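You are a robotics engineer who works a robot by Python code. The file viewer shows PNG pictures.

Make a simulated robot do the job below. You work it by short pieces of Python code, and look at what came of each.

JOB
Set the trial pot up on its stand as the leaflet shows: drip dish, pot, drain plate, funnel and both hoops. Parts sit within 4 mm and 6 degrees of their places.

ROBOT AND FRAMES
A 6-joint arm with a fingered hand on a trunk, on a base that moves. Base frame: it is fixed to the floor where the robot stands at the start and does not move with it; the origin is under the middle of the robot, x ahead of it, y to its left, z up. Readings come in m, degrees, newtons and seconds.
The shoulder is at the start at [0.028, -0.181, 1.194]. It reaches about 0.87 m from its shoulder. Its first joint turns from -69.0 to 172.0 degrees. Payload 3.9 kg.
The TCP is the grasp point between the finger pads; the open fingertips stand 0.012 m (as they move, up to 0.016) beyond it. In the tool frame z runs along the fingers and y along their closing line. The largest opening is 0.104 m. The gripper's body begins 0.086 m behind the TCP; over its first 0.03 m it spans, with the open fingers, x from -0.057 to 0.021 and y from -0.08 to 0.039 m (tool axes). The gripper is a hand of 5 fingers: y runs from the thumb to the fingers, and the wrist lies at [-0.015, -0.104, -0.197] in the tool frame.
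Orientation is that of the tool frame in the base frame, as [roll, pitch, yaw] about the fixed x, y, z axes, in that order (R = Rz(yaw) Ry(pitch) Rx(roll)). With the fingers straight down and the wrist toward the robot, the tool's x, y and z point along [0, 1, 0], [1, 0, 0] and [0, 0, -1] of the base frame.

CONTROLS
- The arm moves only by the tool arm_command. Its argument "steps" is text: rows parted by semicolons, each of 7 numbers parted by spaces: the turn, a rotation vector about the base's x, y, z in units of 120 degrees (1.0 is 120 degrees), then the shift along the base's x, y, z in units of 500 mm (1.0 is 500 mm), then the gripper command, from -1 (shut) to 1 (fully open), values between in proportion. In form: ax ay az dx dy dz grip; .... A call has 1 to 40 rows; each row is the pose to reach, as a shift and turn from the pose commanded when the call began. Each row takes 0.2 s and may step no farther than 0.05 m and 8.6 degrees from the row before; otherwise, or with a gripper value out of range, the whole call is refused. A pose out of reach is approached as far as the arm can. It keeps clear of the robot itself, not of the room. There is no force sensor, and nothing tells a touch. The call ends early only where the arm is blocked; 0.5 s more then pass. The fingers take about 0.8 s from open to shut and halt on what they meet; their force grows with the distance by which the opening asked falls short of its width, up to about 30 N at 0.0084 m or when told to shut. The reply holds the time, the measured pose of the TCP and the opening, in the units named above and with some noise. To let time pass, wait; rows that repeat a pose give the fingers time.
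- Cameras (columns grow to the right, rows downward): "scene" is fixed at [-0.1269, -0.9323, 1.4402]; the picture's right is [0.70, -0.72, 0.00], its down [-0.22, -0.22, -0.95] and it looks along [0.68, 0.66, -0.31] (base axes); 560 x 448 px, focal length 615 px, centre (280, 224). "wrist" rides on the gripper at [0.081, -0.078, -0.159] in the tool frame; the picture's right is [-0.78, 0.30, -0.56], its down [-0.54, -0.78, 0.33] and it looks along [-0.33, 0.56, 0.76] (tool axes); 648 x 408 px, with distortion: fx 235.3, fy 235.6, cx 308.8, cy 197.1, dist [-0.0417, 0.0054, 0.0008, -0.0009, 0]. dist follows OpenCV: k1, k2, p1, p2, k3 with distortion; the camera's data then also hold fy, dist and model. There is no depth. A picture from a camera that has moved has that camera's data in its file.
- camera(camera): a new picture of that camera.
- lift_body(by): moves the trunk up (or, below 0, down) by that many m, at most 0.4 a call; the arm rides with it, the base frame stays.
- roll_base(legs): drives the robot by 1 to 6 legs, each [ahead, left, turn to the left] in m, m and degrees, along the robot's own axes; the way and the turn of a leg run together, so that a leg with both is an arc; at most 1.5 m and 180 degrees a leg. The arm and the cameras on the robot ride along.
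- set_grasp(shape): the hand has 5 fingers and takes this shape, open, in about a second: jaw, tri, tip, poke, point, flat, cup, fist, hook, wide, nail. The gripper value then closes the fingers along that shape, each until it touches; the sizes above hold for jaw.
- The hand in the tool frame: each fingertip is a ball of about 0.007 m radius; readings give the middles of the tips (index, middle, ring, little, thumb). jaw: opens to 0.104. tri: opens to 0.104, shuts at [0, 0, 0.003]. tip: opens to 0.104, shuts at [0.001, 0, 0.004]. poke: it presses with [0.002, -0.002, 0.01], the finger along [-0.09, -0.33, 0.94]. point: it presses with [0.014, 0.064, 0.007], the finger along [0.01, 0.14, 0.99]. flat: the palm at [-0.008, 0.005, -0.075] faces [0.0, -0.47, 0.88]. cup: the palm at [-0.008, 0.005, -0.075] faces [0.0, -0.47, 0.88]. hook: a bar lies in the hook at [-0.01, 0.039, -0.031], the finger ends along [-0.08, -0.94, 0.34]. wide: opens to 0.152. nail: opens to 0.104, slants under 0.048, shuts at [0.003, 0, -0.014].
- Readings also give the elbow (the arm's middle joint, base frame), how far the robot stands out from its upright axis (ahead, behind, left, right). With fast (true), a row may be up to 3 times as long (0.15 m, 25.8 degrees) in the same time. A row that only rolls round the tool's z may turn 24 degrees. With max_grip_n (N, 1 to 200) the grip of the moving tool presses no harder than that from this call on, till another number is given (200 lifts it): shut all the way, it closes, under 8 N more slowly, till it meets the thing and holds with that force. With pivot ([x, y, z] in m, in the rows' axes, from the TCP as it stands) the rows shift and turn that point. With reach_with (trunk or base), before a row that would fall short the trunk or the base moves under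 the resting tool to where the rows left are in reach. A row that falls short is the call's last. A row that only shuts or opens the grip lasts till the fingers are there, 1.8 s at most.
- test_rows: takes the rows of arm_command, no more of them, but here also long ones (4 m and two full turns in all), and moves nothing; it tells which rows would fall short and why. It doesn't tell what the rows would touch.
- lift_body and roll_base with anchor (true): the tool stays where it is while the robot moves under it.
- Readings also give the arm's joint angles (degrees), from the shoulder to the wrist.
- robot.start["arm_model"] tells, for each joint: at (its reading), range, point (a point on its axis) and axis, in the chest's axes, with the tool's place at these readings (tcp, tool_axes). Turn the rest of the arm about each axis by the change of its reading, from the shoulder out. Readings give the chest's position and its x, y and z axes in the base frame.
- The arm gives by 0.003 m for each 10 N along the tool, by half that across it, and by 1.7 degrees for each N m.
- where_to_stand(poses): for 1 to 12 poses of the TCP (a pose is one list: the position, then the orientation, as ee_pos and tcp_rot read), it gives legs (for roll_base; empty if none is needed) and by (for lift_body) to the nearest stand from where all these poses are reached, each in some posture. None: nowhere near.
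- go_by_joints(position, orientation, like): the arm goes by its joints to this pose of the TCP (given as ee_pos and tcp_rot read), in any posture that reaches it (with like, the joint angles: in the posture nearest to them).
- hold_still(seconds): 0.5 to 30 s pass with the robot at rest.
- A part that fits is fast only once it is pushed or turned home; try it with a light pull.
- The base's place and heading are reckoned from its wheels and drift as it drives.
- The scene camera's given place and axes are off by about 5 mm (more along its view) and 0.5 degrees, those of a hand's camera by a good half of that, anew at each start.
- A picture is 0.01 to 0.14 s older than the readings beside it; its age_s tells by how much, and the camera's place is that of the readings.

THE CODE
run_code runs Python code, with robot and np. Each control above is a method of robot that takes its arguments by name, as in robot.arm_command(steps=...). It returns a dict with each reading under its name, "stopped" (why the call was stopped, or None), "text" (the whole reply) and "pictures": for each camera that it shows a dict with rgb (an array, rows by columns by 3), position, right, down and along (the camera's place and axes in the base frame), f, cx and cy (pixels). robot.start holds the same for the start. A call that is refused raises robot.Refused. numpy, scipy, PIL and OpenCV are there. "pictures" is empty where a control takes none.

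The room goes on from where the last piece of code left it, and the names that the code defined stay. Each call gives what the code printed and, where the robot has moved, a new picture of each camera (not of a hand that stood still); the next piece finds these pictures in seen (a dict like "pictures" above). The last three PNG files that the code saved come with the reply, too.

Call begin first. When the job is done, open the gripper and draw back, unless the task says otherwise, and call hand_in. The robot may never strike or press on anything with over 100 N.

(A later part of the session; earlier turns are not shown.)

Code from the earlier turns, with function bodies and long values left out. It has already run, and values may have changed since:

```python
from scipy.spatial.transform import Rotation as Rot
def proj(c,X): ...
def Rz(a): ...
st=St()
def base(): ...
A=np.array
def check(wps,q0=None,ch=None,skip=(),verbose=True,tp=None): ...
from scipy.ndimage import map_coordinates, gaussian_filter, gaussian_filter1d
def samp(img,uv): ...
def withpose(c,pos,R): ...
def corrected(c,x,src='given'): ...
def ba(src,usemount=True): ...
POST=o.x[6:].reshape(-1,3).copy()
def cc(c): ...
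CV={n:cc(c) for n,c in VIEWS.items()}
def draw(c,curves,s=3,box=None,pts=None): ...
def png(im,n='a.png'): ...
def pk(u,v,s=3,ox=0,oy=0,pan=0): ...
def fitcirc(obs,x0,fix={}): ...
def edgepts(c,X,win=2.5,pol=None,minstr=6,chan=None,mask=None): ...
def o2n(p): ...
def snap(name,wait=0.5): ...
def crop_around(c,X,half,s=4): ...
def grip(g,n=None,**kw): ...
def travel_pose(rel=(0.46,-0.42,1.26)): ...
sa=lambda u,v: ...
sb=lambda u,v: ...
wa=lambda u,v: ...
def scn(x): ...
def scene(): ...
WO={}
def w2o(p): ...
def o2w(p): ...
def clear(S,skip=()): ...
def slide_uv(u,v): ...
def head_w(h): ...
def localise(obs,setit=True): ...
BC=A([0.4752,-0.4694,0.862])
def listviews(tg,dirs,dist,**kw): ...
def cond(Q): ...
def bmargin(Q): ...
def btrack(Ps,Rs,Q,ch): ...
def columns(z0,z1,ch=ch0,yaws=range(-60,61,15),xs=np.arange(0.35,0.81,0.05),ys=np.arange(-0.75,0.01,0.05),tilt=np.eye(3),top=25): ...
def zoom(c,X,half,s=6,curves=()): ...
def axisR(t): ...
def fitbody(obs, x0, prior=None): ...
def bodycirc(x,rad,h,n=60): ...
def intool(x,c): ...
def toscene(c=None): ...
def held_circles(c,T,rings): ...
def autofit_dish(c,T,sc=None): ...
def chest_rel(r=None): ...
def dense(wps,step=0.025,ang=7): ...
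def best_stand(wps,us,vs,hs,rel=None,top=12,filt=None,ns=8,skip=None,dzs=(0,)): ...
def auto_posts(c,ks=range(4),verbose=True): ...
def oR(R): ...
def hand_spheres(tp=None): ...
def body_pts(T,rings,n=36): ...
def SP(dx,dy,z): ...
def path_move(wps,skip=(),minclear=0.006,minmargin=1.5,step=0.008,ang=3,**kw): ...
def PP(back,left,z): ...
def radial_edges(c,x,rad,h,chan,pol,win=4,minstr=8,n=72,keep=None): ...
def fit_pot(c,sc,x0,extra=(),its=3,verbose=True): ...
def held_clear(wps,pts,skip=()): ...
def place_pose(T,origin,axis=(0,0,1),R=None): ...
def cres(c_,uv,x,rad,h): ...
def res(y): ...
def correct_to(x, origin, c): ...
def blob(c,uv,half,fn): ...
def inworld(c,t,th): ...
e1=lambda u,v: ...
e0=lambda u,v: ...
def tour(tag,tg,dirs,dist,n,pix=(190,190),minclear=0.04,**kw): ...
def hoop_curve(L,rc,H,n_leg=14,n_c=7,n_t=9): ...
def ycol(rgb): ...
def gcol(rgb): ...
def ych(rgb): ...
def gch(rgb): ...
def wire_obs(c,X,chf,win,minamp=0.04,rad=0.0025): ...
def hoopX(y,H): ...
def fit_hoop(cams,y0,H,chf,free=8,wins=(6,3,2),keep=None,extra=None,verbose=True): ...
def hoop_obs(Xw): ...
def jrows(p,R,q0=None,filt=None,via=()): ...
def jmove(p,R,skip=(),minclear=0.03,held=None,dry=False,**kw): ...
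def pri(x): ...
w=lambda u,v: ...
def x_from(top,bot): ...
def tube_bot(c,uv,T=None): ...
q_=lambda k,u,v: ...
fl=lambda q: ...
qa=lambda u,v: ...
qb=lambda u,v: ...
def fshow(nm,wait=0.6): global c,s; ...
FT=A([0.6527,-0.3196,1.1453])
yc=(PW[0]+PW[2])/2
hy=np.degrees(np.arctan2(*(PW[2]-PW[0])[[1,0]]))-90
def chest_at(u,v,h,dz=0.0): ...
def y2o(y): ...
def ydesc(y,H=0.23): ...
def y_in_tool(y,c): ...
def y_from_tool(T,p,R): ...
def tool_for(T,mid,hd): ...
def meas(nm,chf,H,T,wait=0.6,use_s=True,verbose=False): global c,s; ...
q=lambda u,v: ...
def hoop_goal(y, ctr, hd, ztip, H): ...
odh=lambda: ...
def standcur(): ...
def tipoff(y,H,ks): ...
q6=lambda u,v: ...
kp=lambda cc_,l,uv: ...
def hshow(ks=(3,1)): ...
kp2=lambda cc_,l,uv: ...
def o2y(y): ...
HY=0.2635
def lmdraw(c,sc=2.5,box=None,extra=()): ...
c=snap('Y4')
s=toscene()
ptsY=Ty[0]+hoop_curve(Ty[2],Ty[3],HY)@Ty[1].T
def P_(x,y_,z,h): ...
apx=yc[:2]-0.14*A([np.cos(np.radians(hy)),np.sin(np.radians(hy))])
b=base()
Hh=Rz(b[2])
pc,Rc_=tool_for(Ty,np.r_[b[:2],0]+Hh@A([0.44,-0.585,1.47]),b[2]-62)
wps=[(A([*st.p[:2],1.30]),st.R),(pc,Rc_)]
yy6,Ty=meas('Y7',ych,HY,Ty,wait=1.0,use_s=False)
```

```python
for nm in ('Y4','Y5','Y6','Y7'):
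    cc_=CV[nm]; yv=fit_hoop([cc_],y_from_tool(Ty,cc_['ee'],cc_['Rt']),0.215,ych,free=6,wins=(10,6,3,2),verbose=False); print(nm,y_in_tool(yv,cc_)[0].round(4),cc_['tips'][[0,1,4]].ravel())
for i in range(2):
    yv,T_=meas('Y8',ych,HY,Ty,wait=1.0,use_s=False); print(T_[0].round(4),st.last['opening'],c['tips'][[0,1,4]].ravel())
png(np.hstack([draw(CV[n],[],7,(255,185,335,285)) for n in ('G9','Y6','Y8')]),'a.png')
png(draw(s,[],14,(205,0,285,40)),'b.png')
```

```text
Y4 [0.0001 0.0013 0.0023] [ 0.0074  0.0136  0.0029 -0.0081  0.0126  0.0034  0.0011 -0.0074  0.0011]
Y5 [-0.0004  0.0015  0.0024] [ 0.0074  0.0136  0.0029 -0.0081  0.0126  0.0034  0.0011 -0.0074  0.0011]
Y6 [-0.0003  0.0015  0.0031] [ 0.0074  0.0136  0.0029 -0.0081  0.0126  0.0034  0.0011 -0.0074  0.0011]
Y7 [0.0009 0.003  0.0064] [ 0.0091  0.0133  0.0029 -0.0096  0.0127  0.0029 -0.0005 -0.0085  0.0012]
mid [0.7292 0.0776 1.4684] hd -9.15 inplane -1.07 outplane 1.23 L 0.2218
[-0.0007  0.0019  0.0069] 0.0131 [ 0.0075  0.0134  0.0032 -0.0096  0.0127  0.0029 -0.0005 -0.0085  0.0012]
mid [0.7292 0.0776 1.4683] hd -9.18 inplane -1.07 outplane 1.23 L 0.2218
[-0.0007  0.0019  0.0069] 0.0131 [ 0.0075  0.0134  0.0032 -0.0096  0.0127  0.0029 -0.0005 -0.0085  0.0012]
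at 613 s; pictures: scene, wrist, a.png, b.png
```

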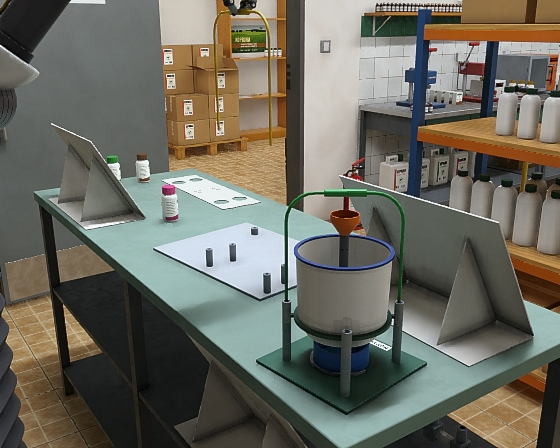

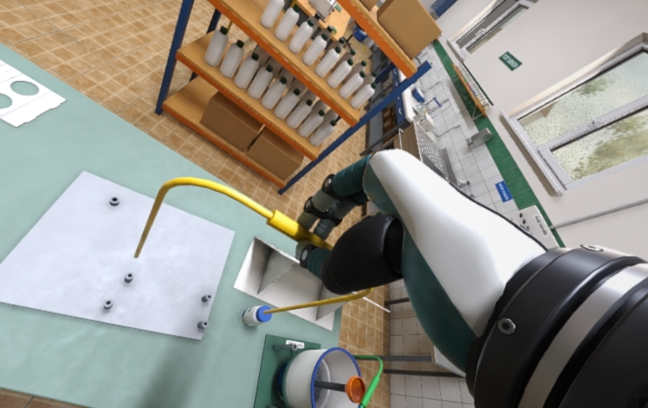

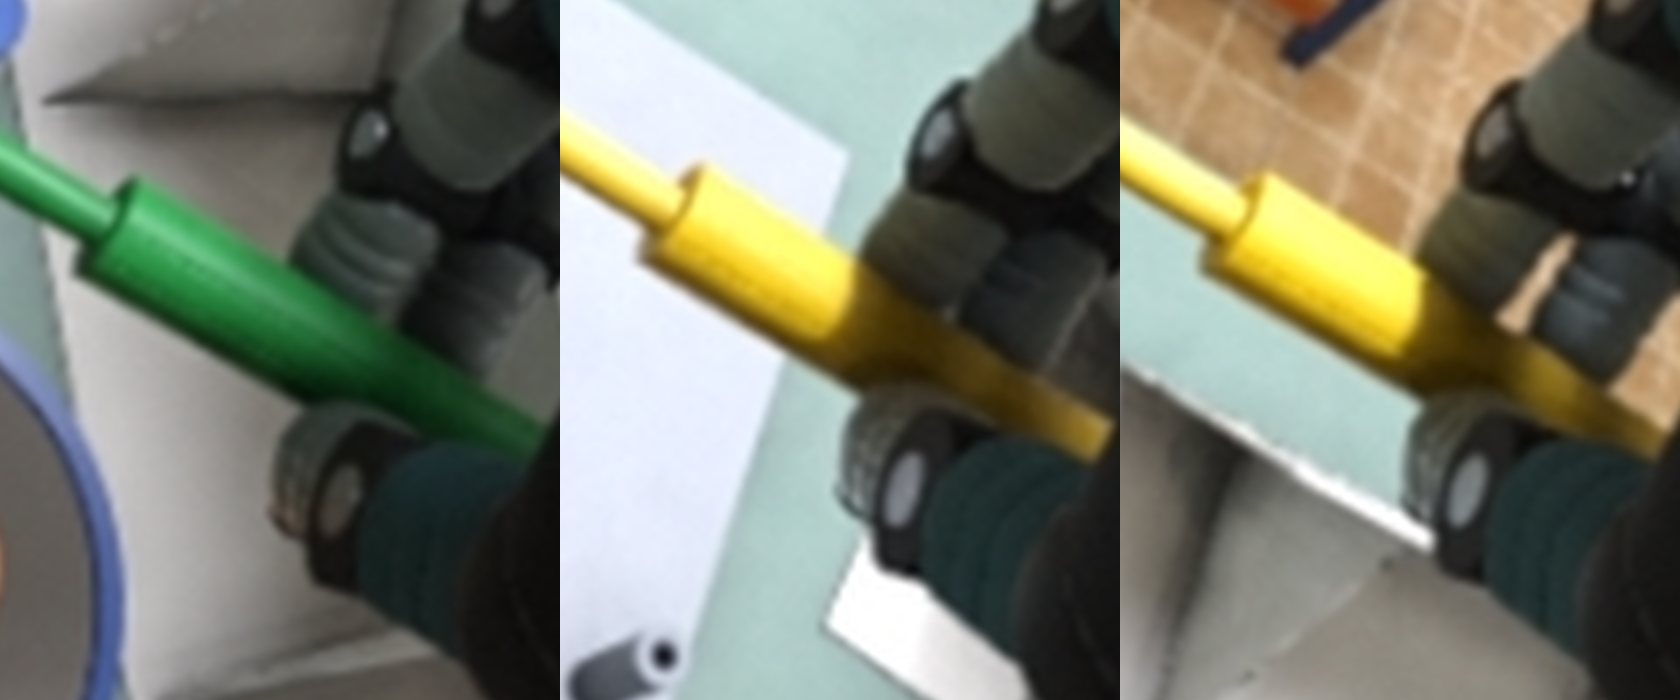

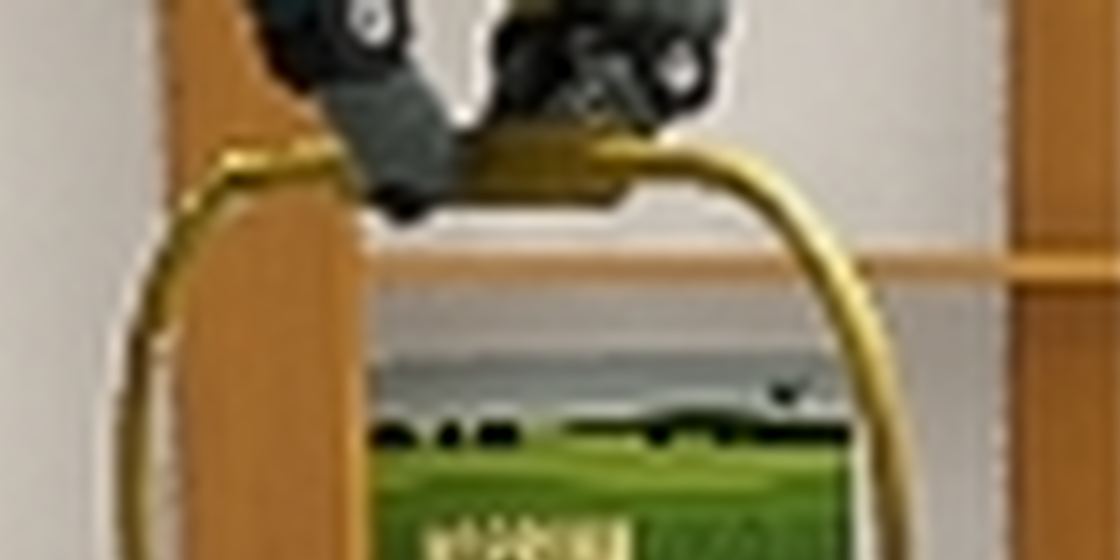

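```python
r=head_w(18)
yy7,T_=meas('Y9',ych,HY,Ty,wait=1.0,use_s=False); print(T_[0],st.last['opening'],hoopX(yy7,HY)[[0,-1]])
png(draw(c,[hoopX(yy7,HY)]+standcur(),5,(80,170,400,408)),'a.png')
```

```text
t 615.3 pos [0.6123, -0.302, 1.475] rot [171.7, 0.5, 49.0] open 0.0131 J [-5.1, 141.8, 0.0, 86.1, 100.2, -67.0, 67.9] base [-0.0025, 0.0913, 19.9] stopped None
mid [ 0.6131 -0.3041  1.4688] hd -40.79 inplane -1.13 outplane 1.11 L 0.2218
[-0.00061163  0.00120261  0.00661049] 0.0131 [[ 0.54788182 -0.38744115  1.20324966]
 [ 0.69276688 -0.21954734  1.20762682]]
at 616 s; pictures: scene, wrist, a.png
```

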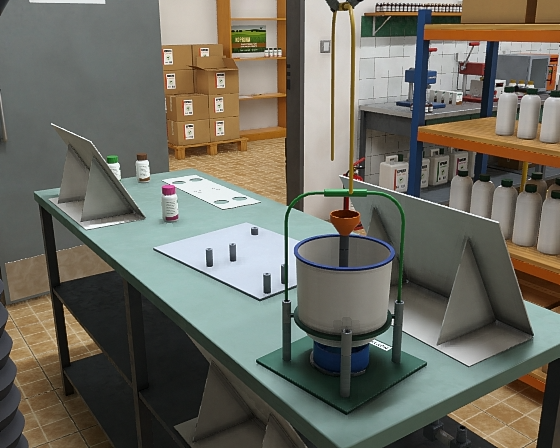

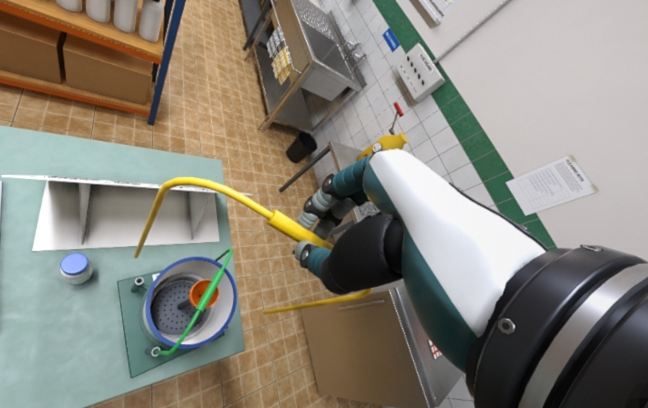

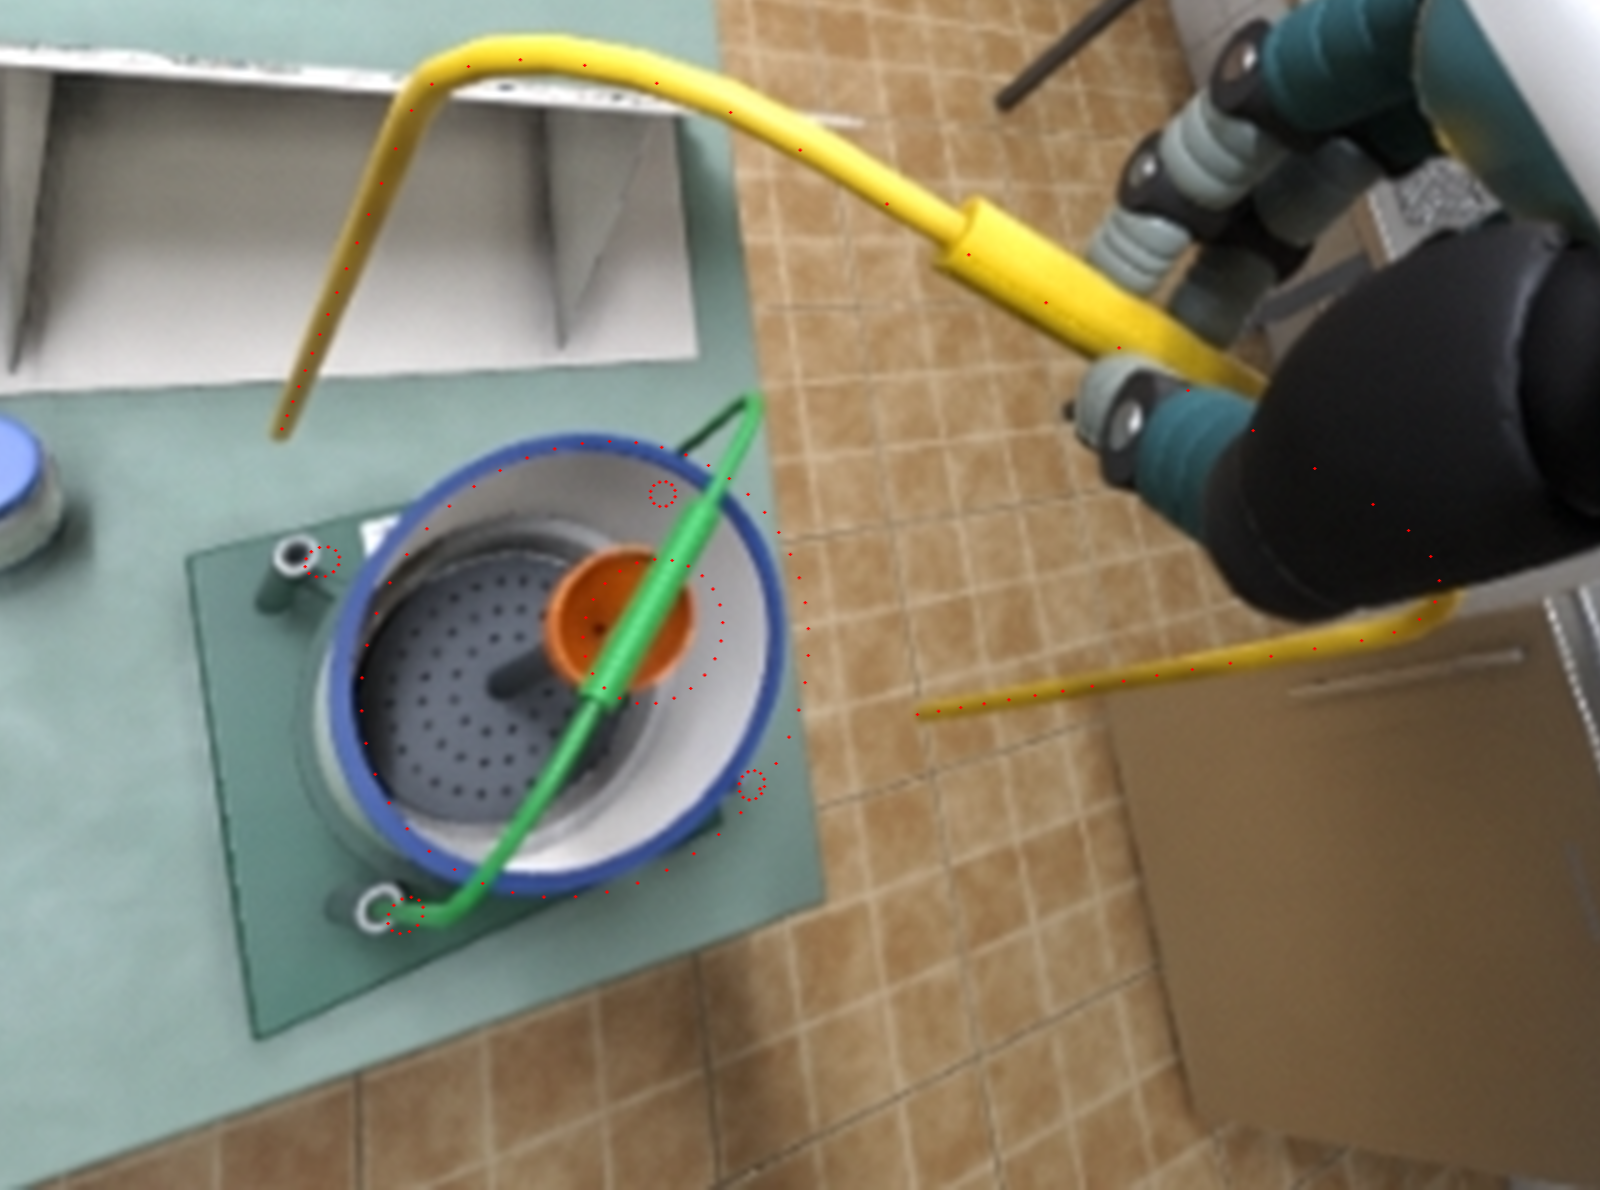

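```python
q8=lambda u,v:pk(u,v,5,80,170)
localise([(c,POST[2],q8(296,556)),(c,POST[3],q8(379,909)),(c,BC,q8(826,901)),(c,FT,q8(623,619))]); s=toscene()
y=fit_hoop([c,s],yy7,HY-0.005,ych,free=6,wins=(5,3,2)); ydesc(y); Ty=y_in_tool(y,c); print(Ty[0]); tipoff(y,HY,(0,2))
p,R=hoop_goal(y,w2o(yc),hy+odh(),1.09,HY)
pts=Ty[0]+hoop_curve(Ty[2],Ty[3],HY)@Ty[1].T
wps=[(A([p[0],p[1],st.p[2]-0.03]),R),(p,R)]
print(held_clear(wps,pts))
path_move(wps,minclear=0.02,step=0.008,ang=1.5)
y,Ty=meas('Y10',ych,HY,Ty,wait=1.5); print(Ty[0],st.last['opening']); tipoff(y,HY,(0,2))
png(draw(c,[hoopX(y,HY)]+standcur(),5,(80,170,400,408)),'a.png')
png(draw(s,[hoopX(y,HY)]+standcur(),5,(260,50,440,350)),'b.png')
```

```text
odo [-0.0491 -0.0209 -0.0002] 1.92 res [-0.3 -0.4 -0.2  0.2 -0.1 -0.2  0.6  0.3 -0.1]
n [43, 47] med 0.17
mid [ 0.6129 -0.304   1.4697] hd -40.67 inplane -1.11 outplane 0.96 L 0.2218
[-0.00067575  0.00107016  0.0057682 ]
post 0 along,across,up mm [ 15.   -1.7 218.7]
post 2 along,across,up mm [ 14.6  16.6 222.9]
(0.026, 'pot')
margin 7 maxstep 3 clear (0.163, 'green') end [ -7. 127.   0.  98.  80. -70.  84.]
t 619.9 pos [0.6125, -0.316, 1.3587] rot [172.3, 1.8, 44.3] open 0.0125 J [-5.9, 127.0, 0.0, 99.1, 79.8, -71.3, 84.8] base [-0.0025, 0.0912, 20.0] stopped None
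mid [ 0.6141 -0.3182  1.3534] hd -43.21 inplane -0.49 outplane 0.58 L 0.2218
[-6.88693311e-05  2.30525530e-03  5.70962332e-03] 0.0126
post 0 along,across,up mm [  2.4  -6.3 103.5]
post 2 along,across,up mm [  2.7   2.1 105.3]
at 621 s; pictures: scene, wrist, a.png, b.png
```

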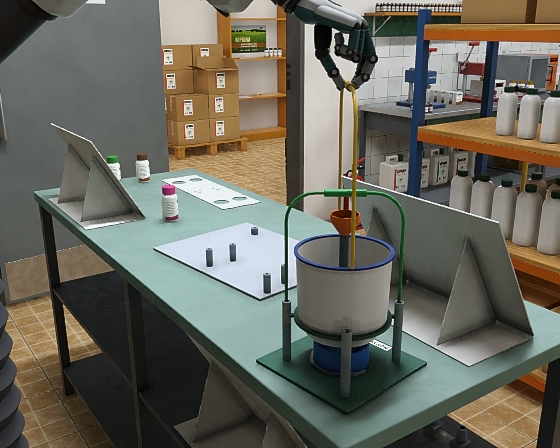

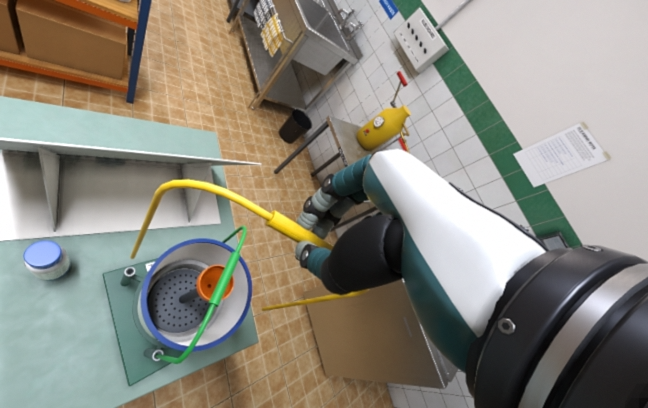

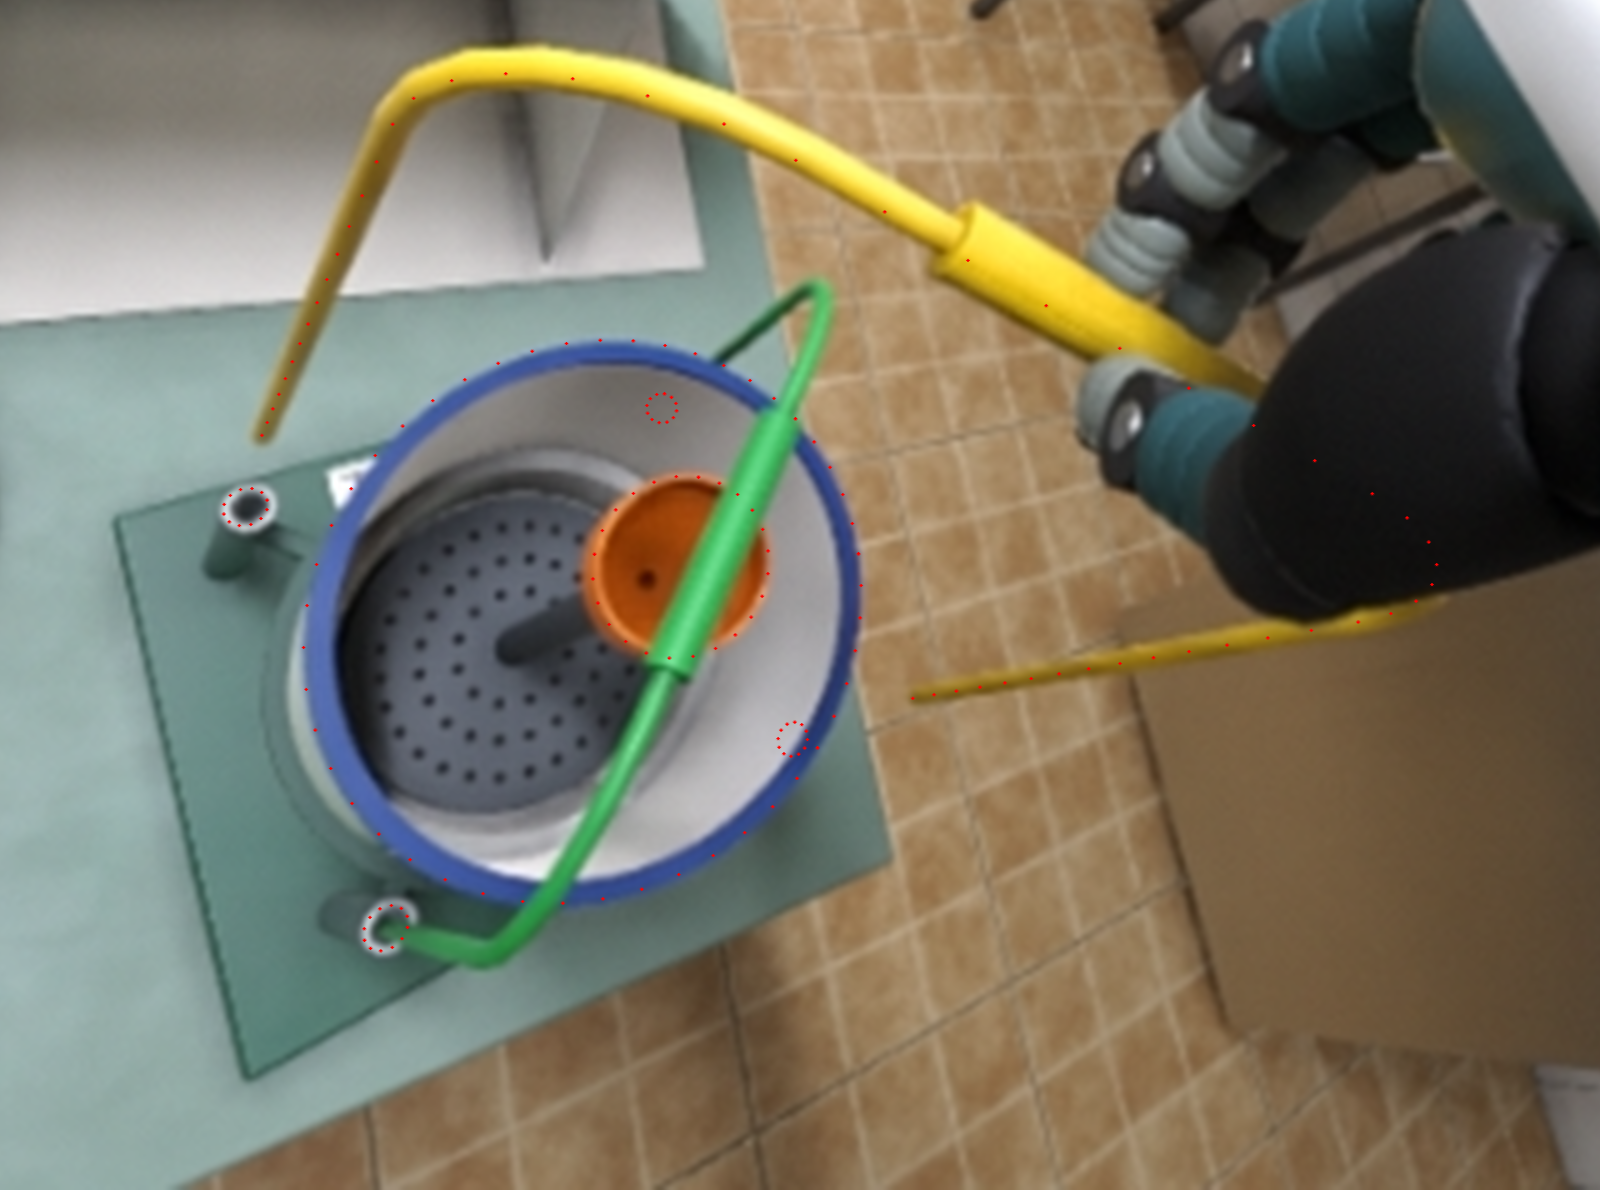

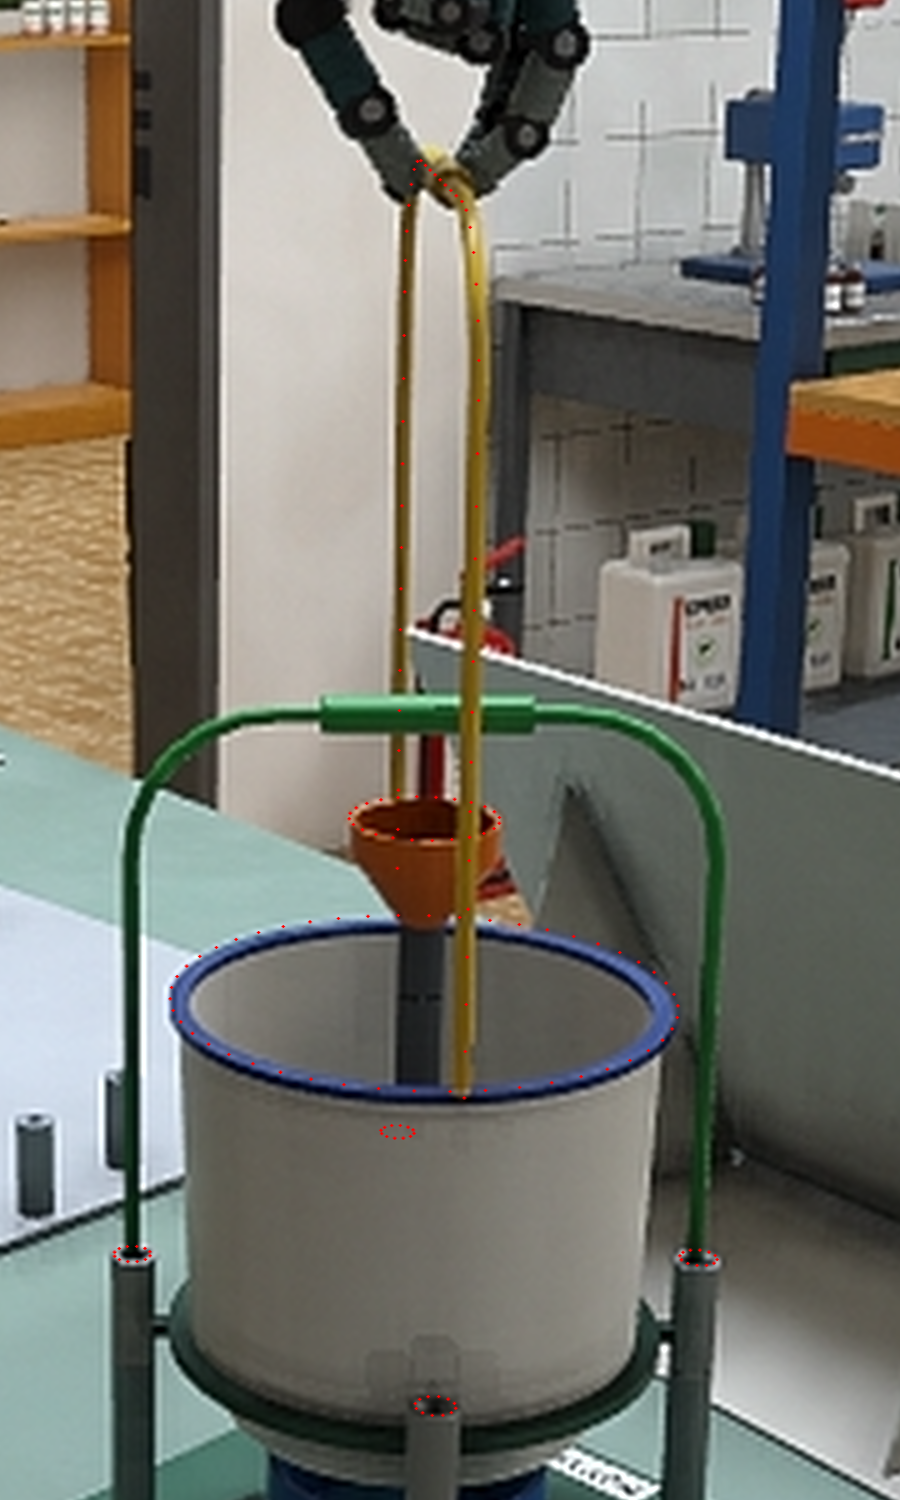

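```python
localise([(c,POST[2],q8(249,507)),(c,POST[3],q8(389,927)),(c,BC,q8(893,861)),(c,FT,q8(682,567))]); s=toscene()
y=fit_hoop([c,s],y,HY-0.005,ych,free=6,wins=(4,3,2)); ydesc(y); tipoff(y,HY,(0,2))
p,R=hoop_goal(y,w2o(yc),hy+odh(),1.011,HY)
path_move([(p+[0,0,0.07],R),(p,R)],minclear=0.02,step=0.006,ang=1.0)
kpy=lambda cc_,l,uv:not((cc_['f']<400 and l[0]<0 and l[2]<-0.2) or (cc_['f']>400 and l[0]>0 and uv[1]>207))
def ymeas(nm,wait=1.2,Hh=None):
    global c,s,Ty,y
    c=snap(nm,wait); s=toscene()
    y=fit_hoop([c,s],y_from_tool(Ty,c['ee'],c['Rt']),Hh or HY-0.005,ych,free=6,wins=(8,4,2),keep=kpy); ydesc(y); Ty=y_in_tool(y,c); print(Ty[0].round(4),st.last['opening'],hy+odh()); tipoff(y,HY,(0,2))
ymeas('Y11')
png(draw(c,[hoopX(y,HY)]+standcur(),5,(80,170,400,408)),'a.png')
png(draw(s,[hoopX(y,HY)]+standcur(),6,(300,110,400,360)),'b.png')
```

```text
odo [-0.0493 -0.0206 -0.0004] 1.84 res [-0.2  0.1 -0.3  0.3 -0.3 -0.1  0.9 -0.3 -0.2]
n [42, 39] med 0.19
mid [ 0.6141 -0.3183  1.3531] hd -43.27 inplane -0.50 outplane 0.59 L 0.2218
post 0 along,across,up mm [  3.4  -6.5 103.5]
post 2 along,across,up mm [  3.6   2.  105.3]
margin 19 maxstep 3 clear (0.084, 'green') end [-11. 119.   0. 102.  70. -72.  93.]
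t 624.9 pos [0.6119, -0.3167, 1.2798] rot [172.9, 2.0, 42.2] open 0.0124 J [-9.9, 118.1, 0.0, 104.1, 68.9, -73.5, 93.6] base [-0.0025, 0.0912, 20.0] stopped None
n [37, 22] med 0.14
mid [ 0.6157 -0.3186  1.2717] hd -47.51 inplane -0.11 outplane -0.09 L 0.2218
[0.0014 0.0032 0.0084] 0.0125 -45.47341008118082
post 0 along,across,up mm [ 2.3  3.4 22.8]
post 2 along,across,up mm [ 2.6 -4.5 23.1]
at 626 s; pictures: scene, wrist, a.png, b.png
```

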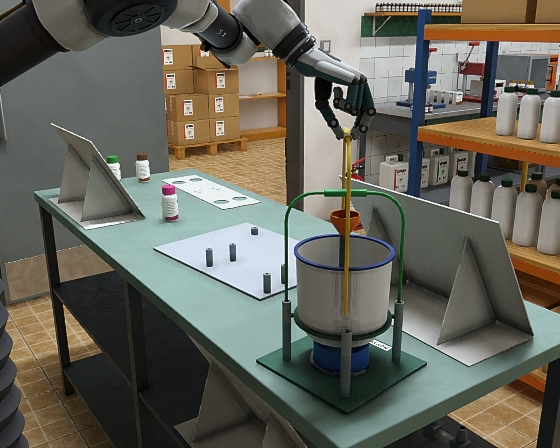

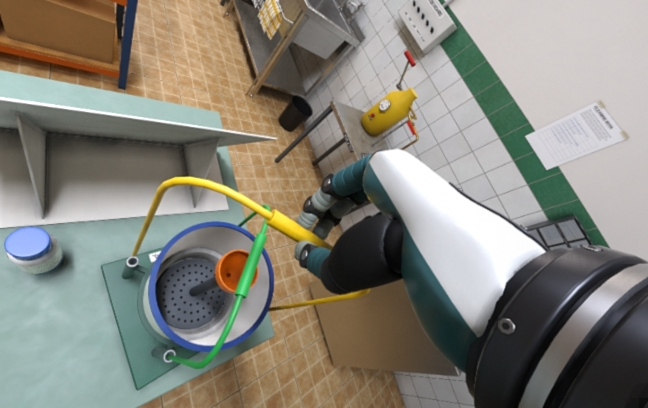

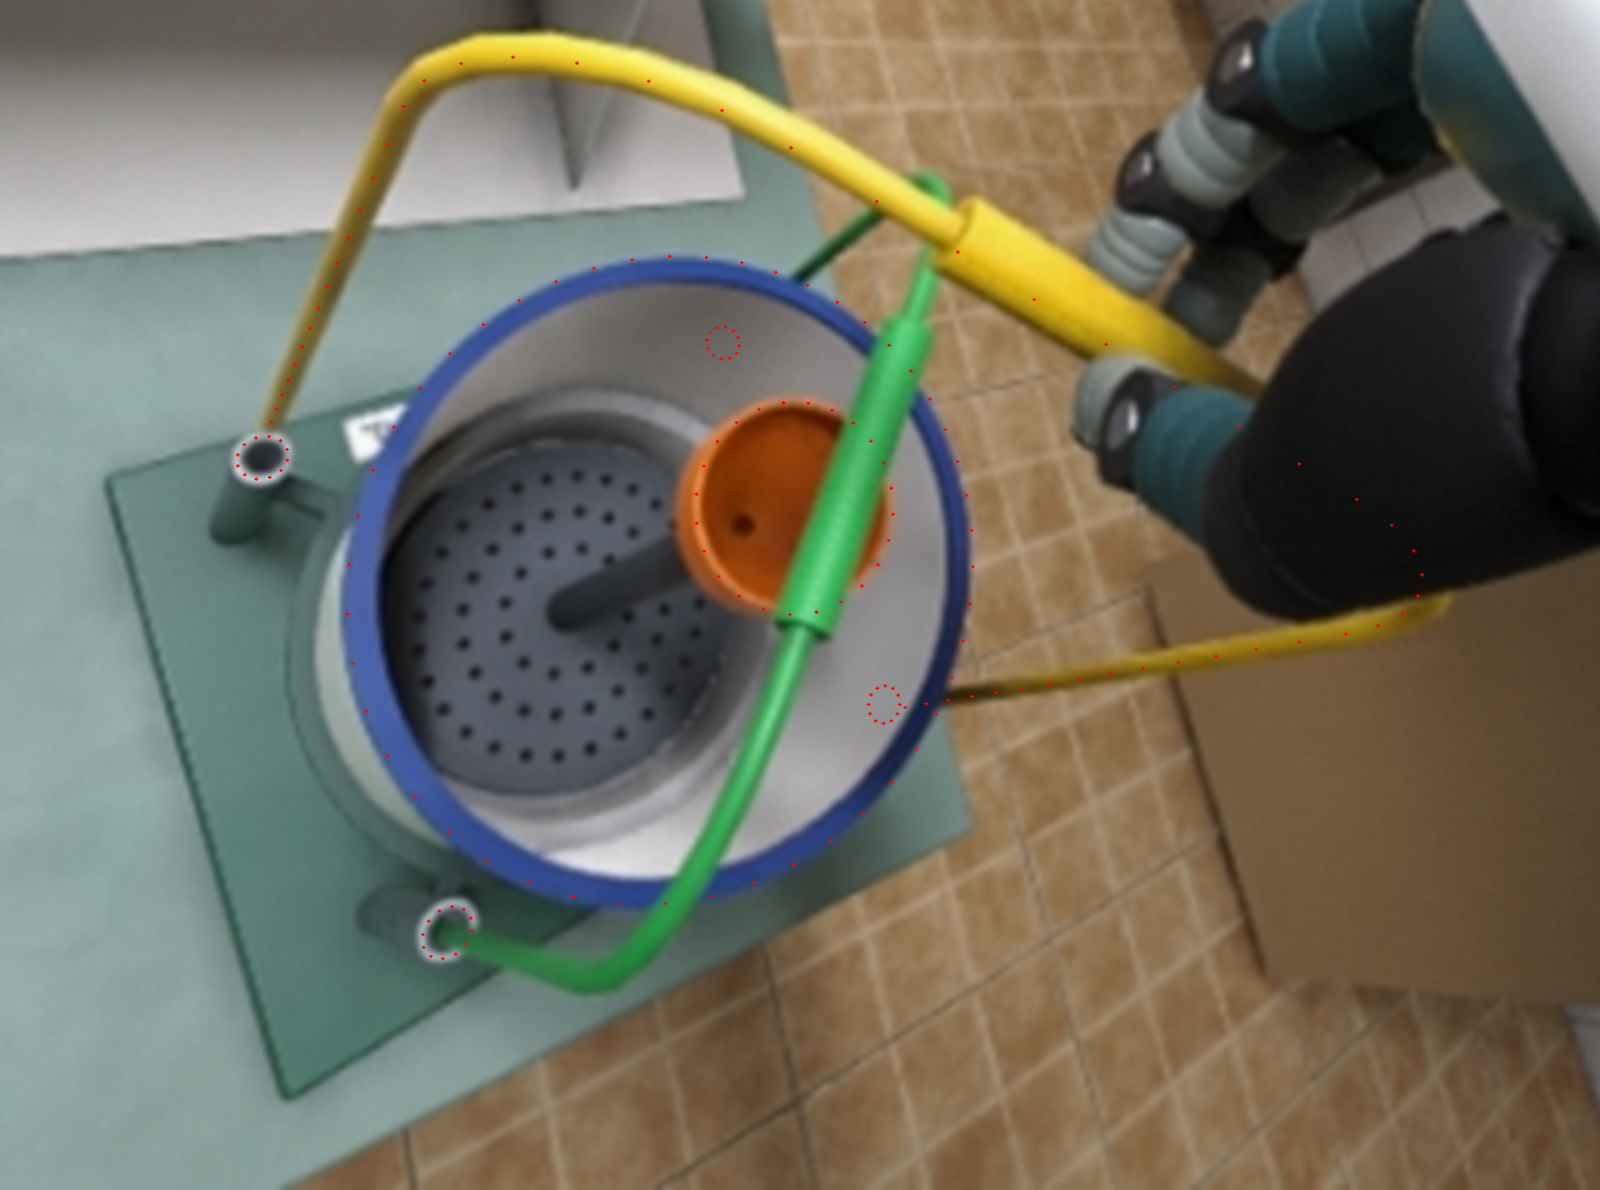

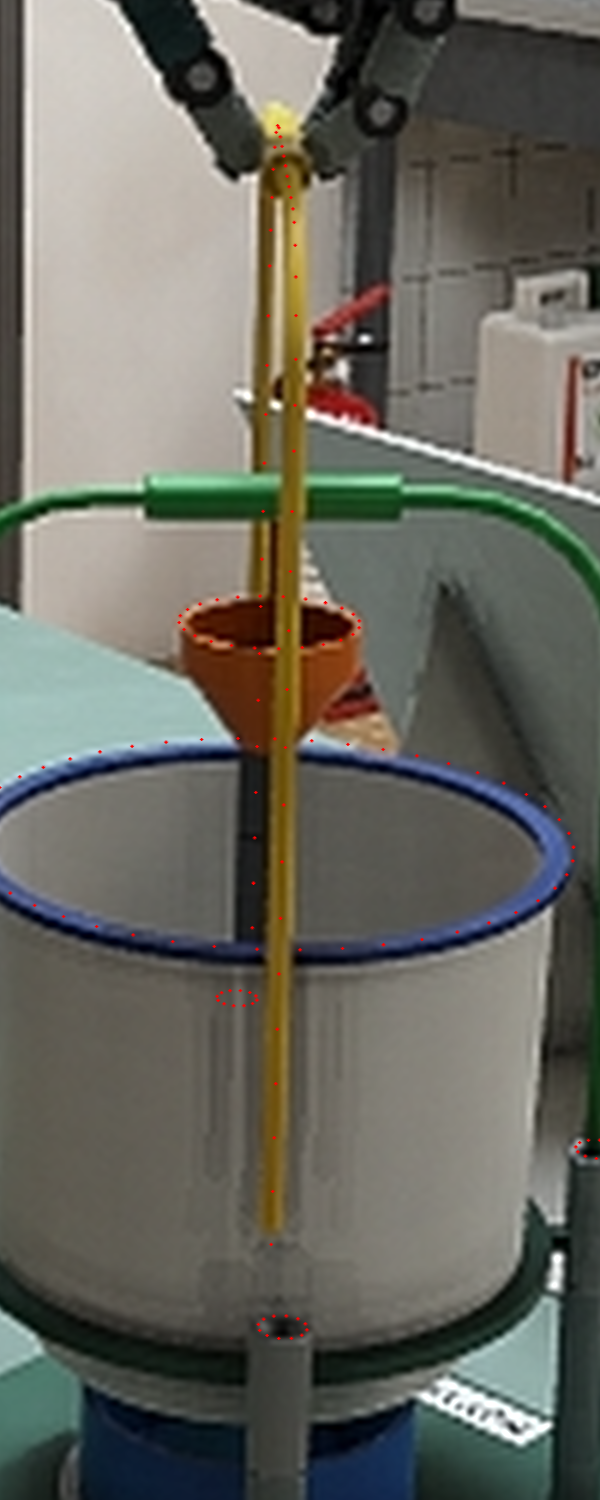

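```python
def find_tip(s,y,H):
    # lowest yellow point along the near leg in the scene picture
    X=hoopX(y,H); Rr=Rot.from_rotvec(y[3:6]).as_matrix(); ts=np.arange(-0.03,0.02,0.0002)
    P=X[0]-np.outer(ts,Rr[:,2]); uv=proj(s,P); v=samp(gaussian_filter(ych(s['rgb']),0.5),uv)
    i=np.argmin(gaussian_filter1d(v,5,order=1)); return uv[i],ts[i]
def yfit(y0,usetip=True,Hh=None):
    y=fit_hoop([c,s],y0,Hh or HY-0.005,ych,free=6,wins=(8,4,2),keep=kpy,verbose=False)
    if usetip:
        uv,t=find_tip(s,y,HY)
        y=fit_hoop([c,s],y,HY-0.005,ych,free=6,wins=(3,2),keep=kpy,extra=lambda yy:np.repeat((proj(s,hoopX(yy,HY+0.0008)[0])[0]-uv)[1]*0.5,30),verbose=False); print('tip corr',t.round(4))
    ydesc(y); tipoff(y,HY,(0,2)); return y
localise([(c,POST[2],q8(263,458)),(c,POST[3],q8(448,931)),(c,BC,q8(973,827)),(c,FT,q8(792,507))]); s=toscene()
y=yfit(y); Ty=y_in_tool(y,c); print(Ty[0])
def tipgoal(y,H,ctr,hd,dz):
    X=hoopX(y,H); tipmid=(X[0]+X[-1])/2; R_=Rot.from_rotvec(y[3:6]).as_matrix(); h0=np.degrees(np.arctan2(R_[1,0],R_[0,0]))-90
    Rd=Rz(hd-h0); return ctr+[0,0,dz]+Rd@(st.p-tipmid),Rd@st.R
p,R=tipgoal(y,HY,w2o(yc),hy+odh(),0.012); print(p-st.p)
path_move([(p,R)],minclear=0.02,step=0.003,ang=0.5)
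c=snap('Y12',1.2); s=toscene()
y=yfit(y_from_tool(Ty,c['ee'],c['Rt'])); Ty=y_in_tool(y,c); print(Ty[0])
def hshow2():
    a,o=zoom(c,w2o(POST[2]),20,16); b1,o1=zoom(s,w2o(POST[0]),20,16); print(o,o1,st.p.round(4),(c['ee']-st.p).round(4))
    png(np.hstack([a,b1]),'b.png')
hshow2()
png(draw(c,[hoopX(y,HY)]+standcur(),5,(80,170,400,408)),'a.png')
```

```text
odo [-0.0501 -0.0224 -0.0011] 2.02 res [-0.5  0.1 -0.2  0.2 -0.1  0.1  1.  -0.5 -0.5]
tip corr -0.0026
mid [ 0.6145 -0.318   1.2756] hd -46.78 inplane -0.04 outplane -0.03 L 0.2218
post 0 along,across,up mm [ 1.4  3.3 27.4]
post 2 along,across,up mm [ 1.7 -2.4 27.4]
[0.00091209 0.0023929  0.00444157]
[-0.00081554 -0.00142744 -0.01541822]
margin 30 maxstep 2 clear (0.069, 'green') end [-11. 115.   0. 104.  66. -72.  92.]
t 627.6 pos [0.6115, -0.3199, 1.2644] rot [173.1, 2.0, 43.7] open 0.0125 J [-9.4, 114.5, 0.0, 105.2, 65.5, -74.1, 92.7] base [-0.0025, 0.0913, 20.0] stopped None
tip corr 0.0012
mid [ 0.6129 -0.3209  1.2598] hd -45.44 inplane -0.11 outplane -0.35 L 0.2218
post 0 along,across,up mm [-1.5  1.2 11.5]
post 2 along,across,up mm [-1.1  0.6 11.8]
[0.00044802 0.00105101 0.00515388]
(111, 236) (326, 310) [ 0.6128 -0.3192  1.2648] [-0.0012 -0.0007 -0.    ]
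at 629 s; pictures: scene, wrist, b.png, a.png
```

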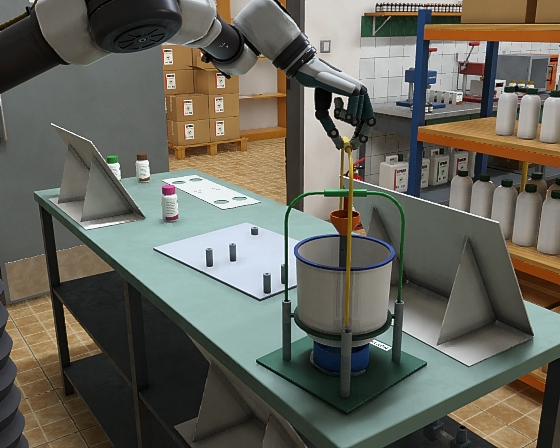

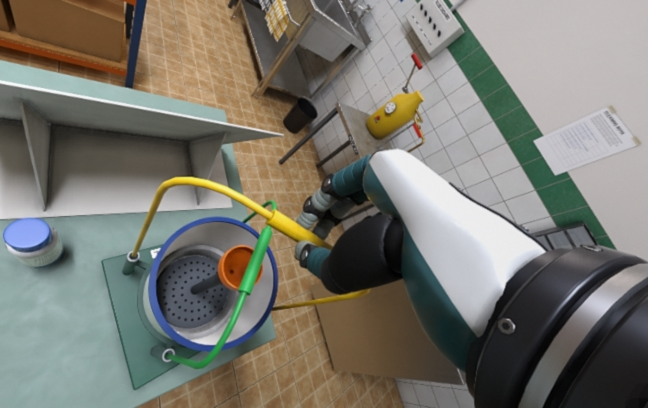

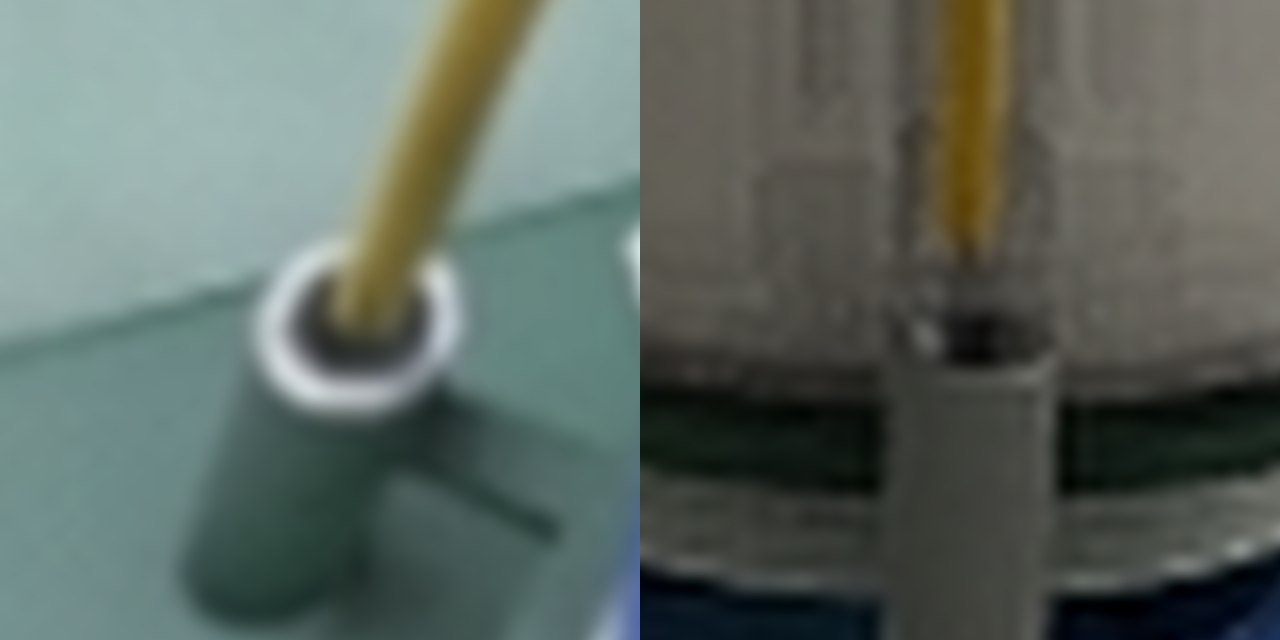

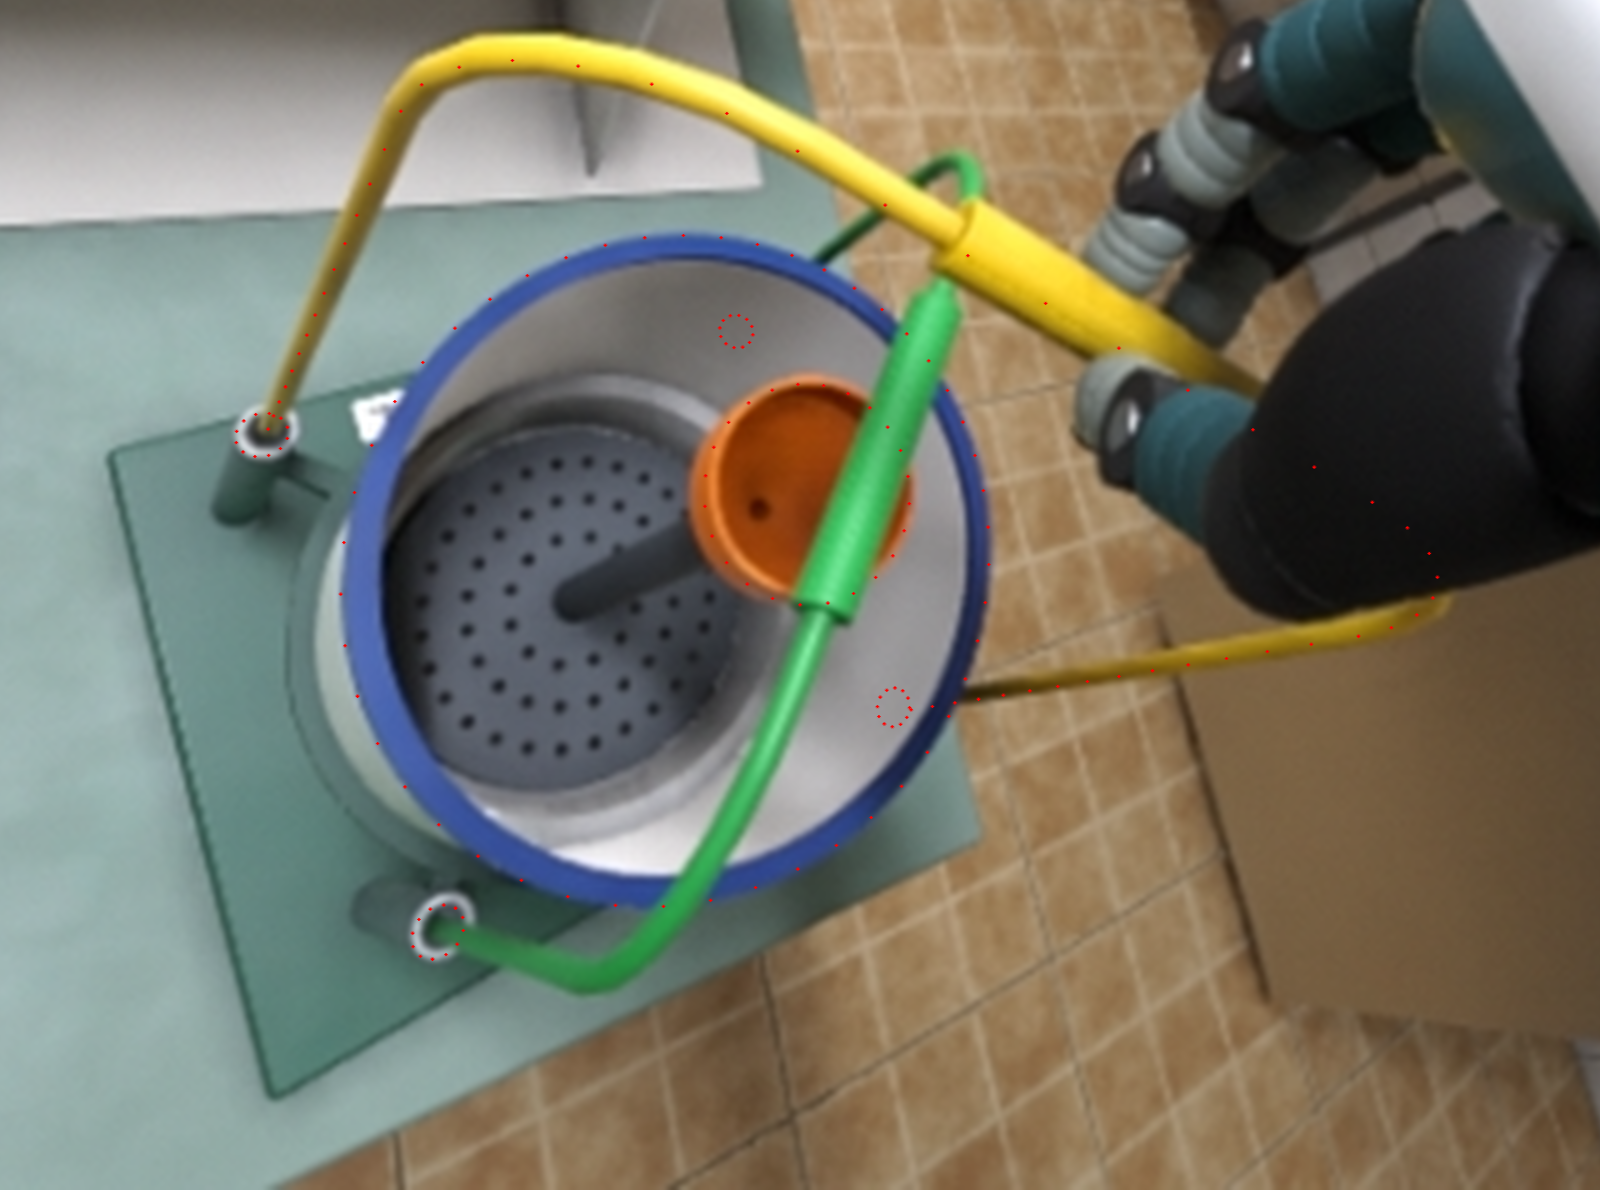

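```python
fw=Rz(hy+odh())@A([1,0,0]); al=Rz(hy+odh())@A([0,1,0])
path_move([(st.p+fw*0.0008+al*0.0003+[0,0,-0.0085],st.R)],minclear=0.02,step=0.002)
c=snap('Y13',1.0); s=toscene()
y=yfit(y_from_tool(Ty,c['ee'],c['Rt']),False,HY-0.01); Ty=y_in_tool(y,c); print(Ty[0])
hshow2()
```

```text
margin 32 maxstep 2 clear (0.061, 'green') end [-12. 115.   0. 104.  65. -72.  93.]
t 630.1 pos [0.6118, -0.3184, 1.2554] rot [173.1, 2.0, 43.7] open 0.0125 J [-10.0, 113.6, 0.0, 105.4, 64.3, -74.0, 93.3] base [-0.0025, 0.0913, 20.0] stopped None
mid [ 0.6132 -0.3209  1.2493] hd -45.44 inplane -0.12 outplane -0.34 L 0.2218
post 0 along,across,up mm [-1.3  0.9  1. ]
post 2 along,across,up mm [-0.9  0.4  1.4]
[-0.0004258   0.00201414  0.00619094]
(112, 234) (326, 310) [ 0.6136 -0.3195  1.2563] [-0.0018  0.001  -0.0011]
at 631 s; pictures: scene, wrist, b.png
```

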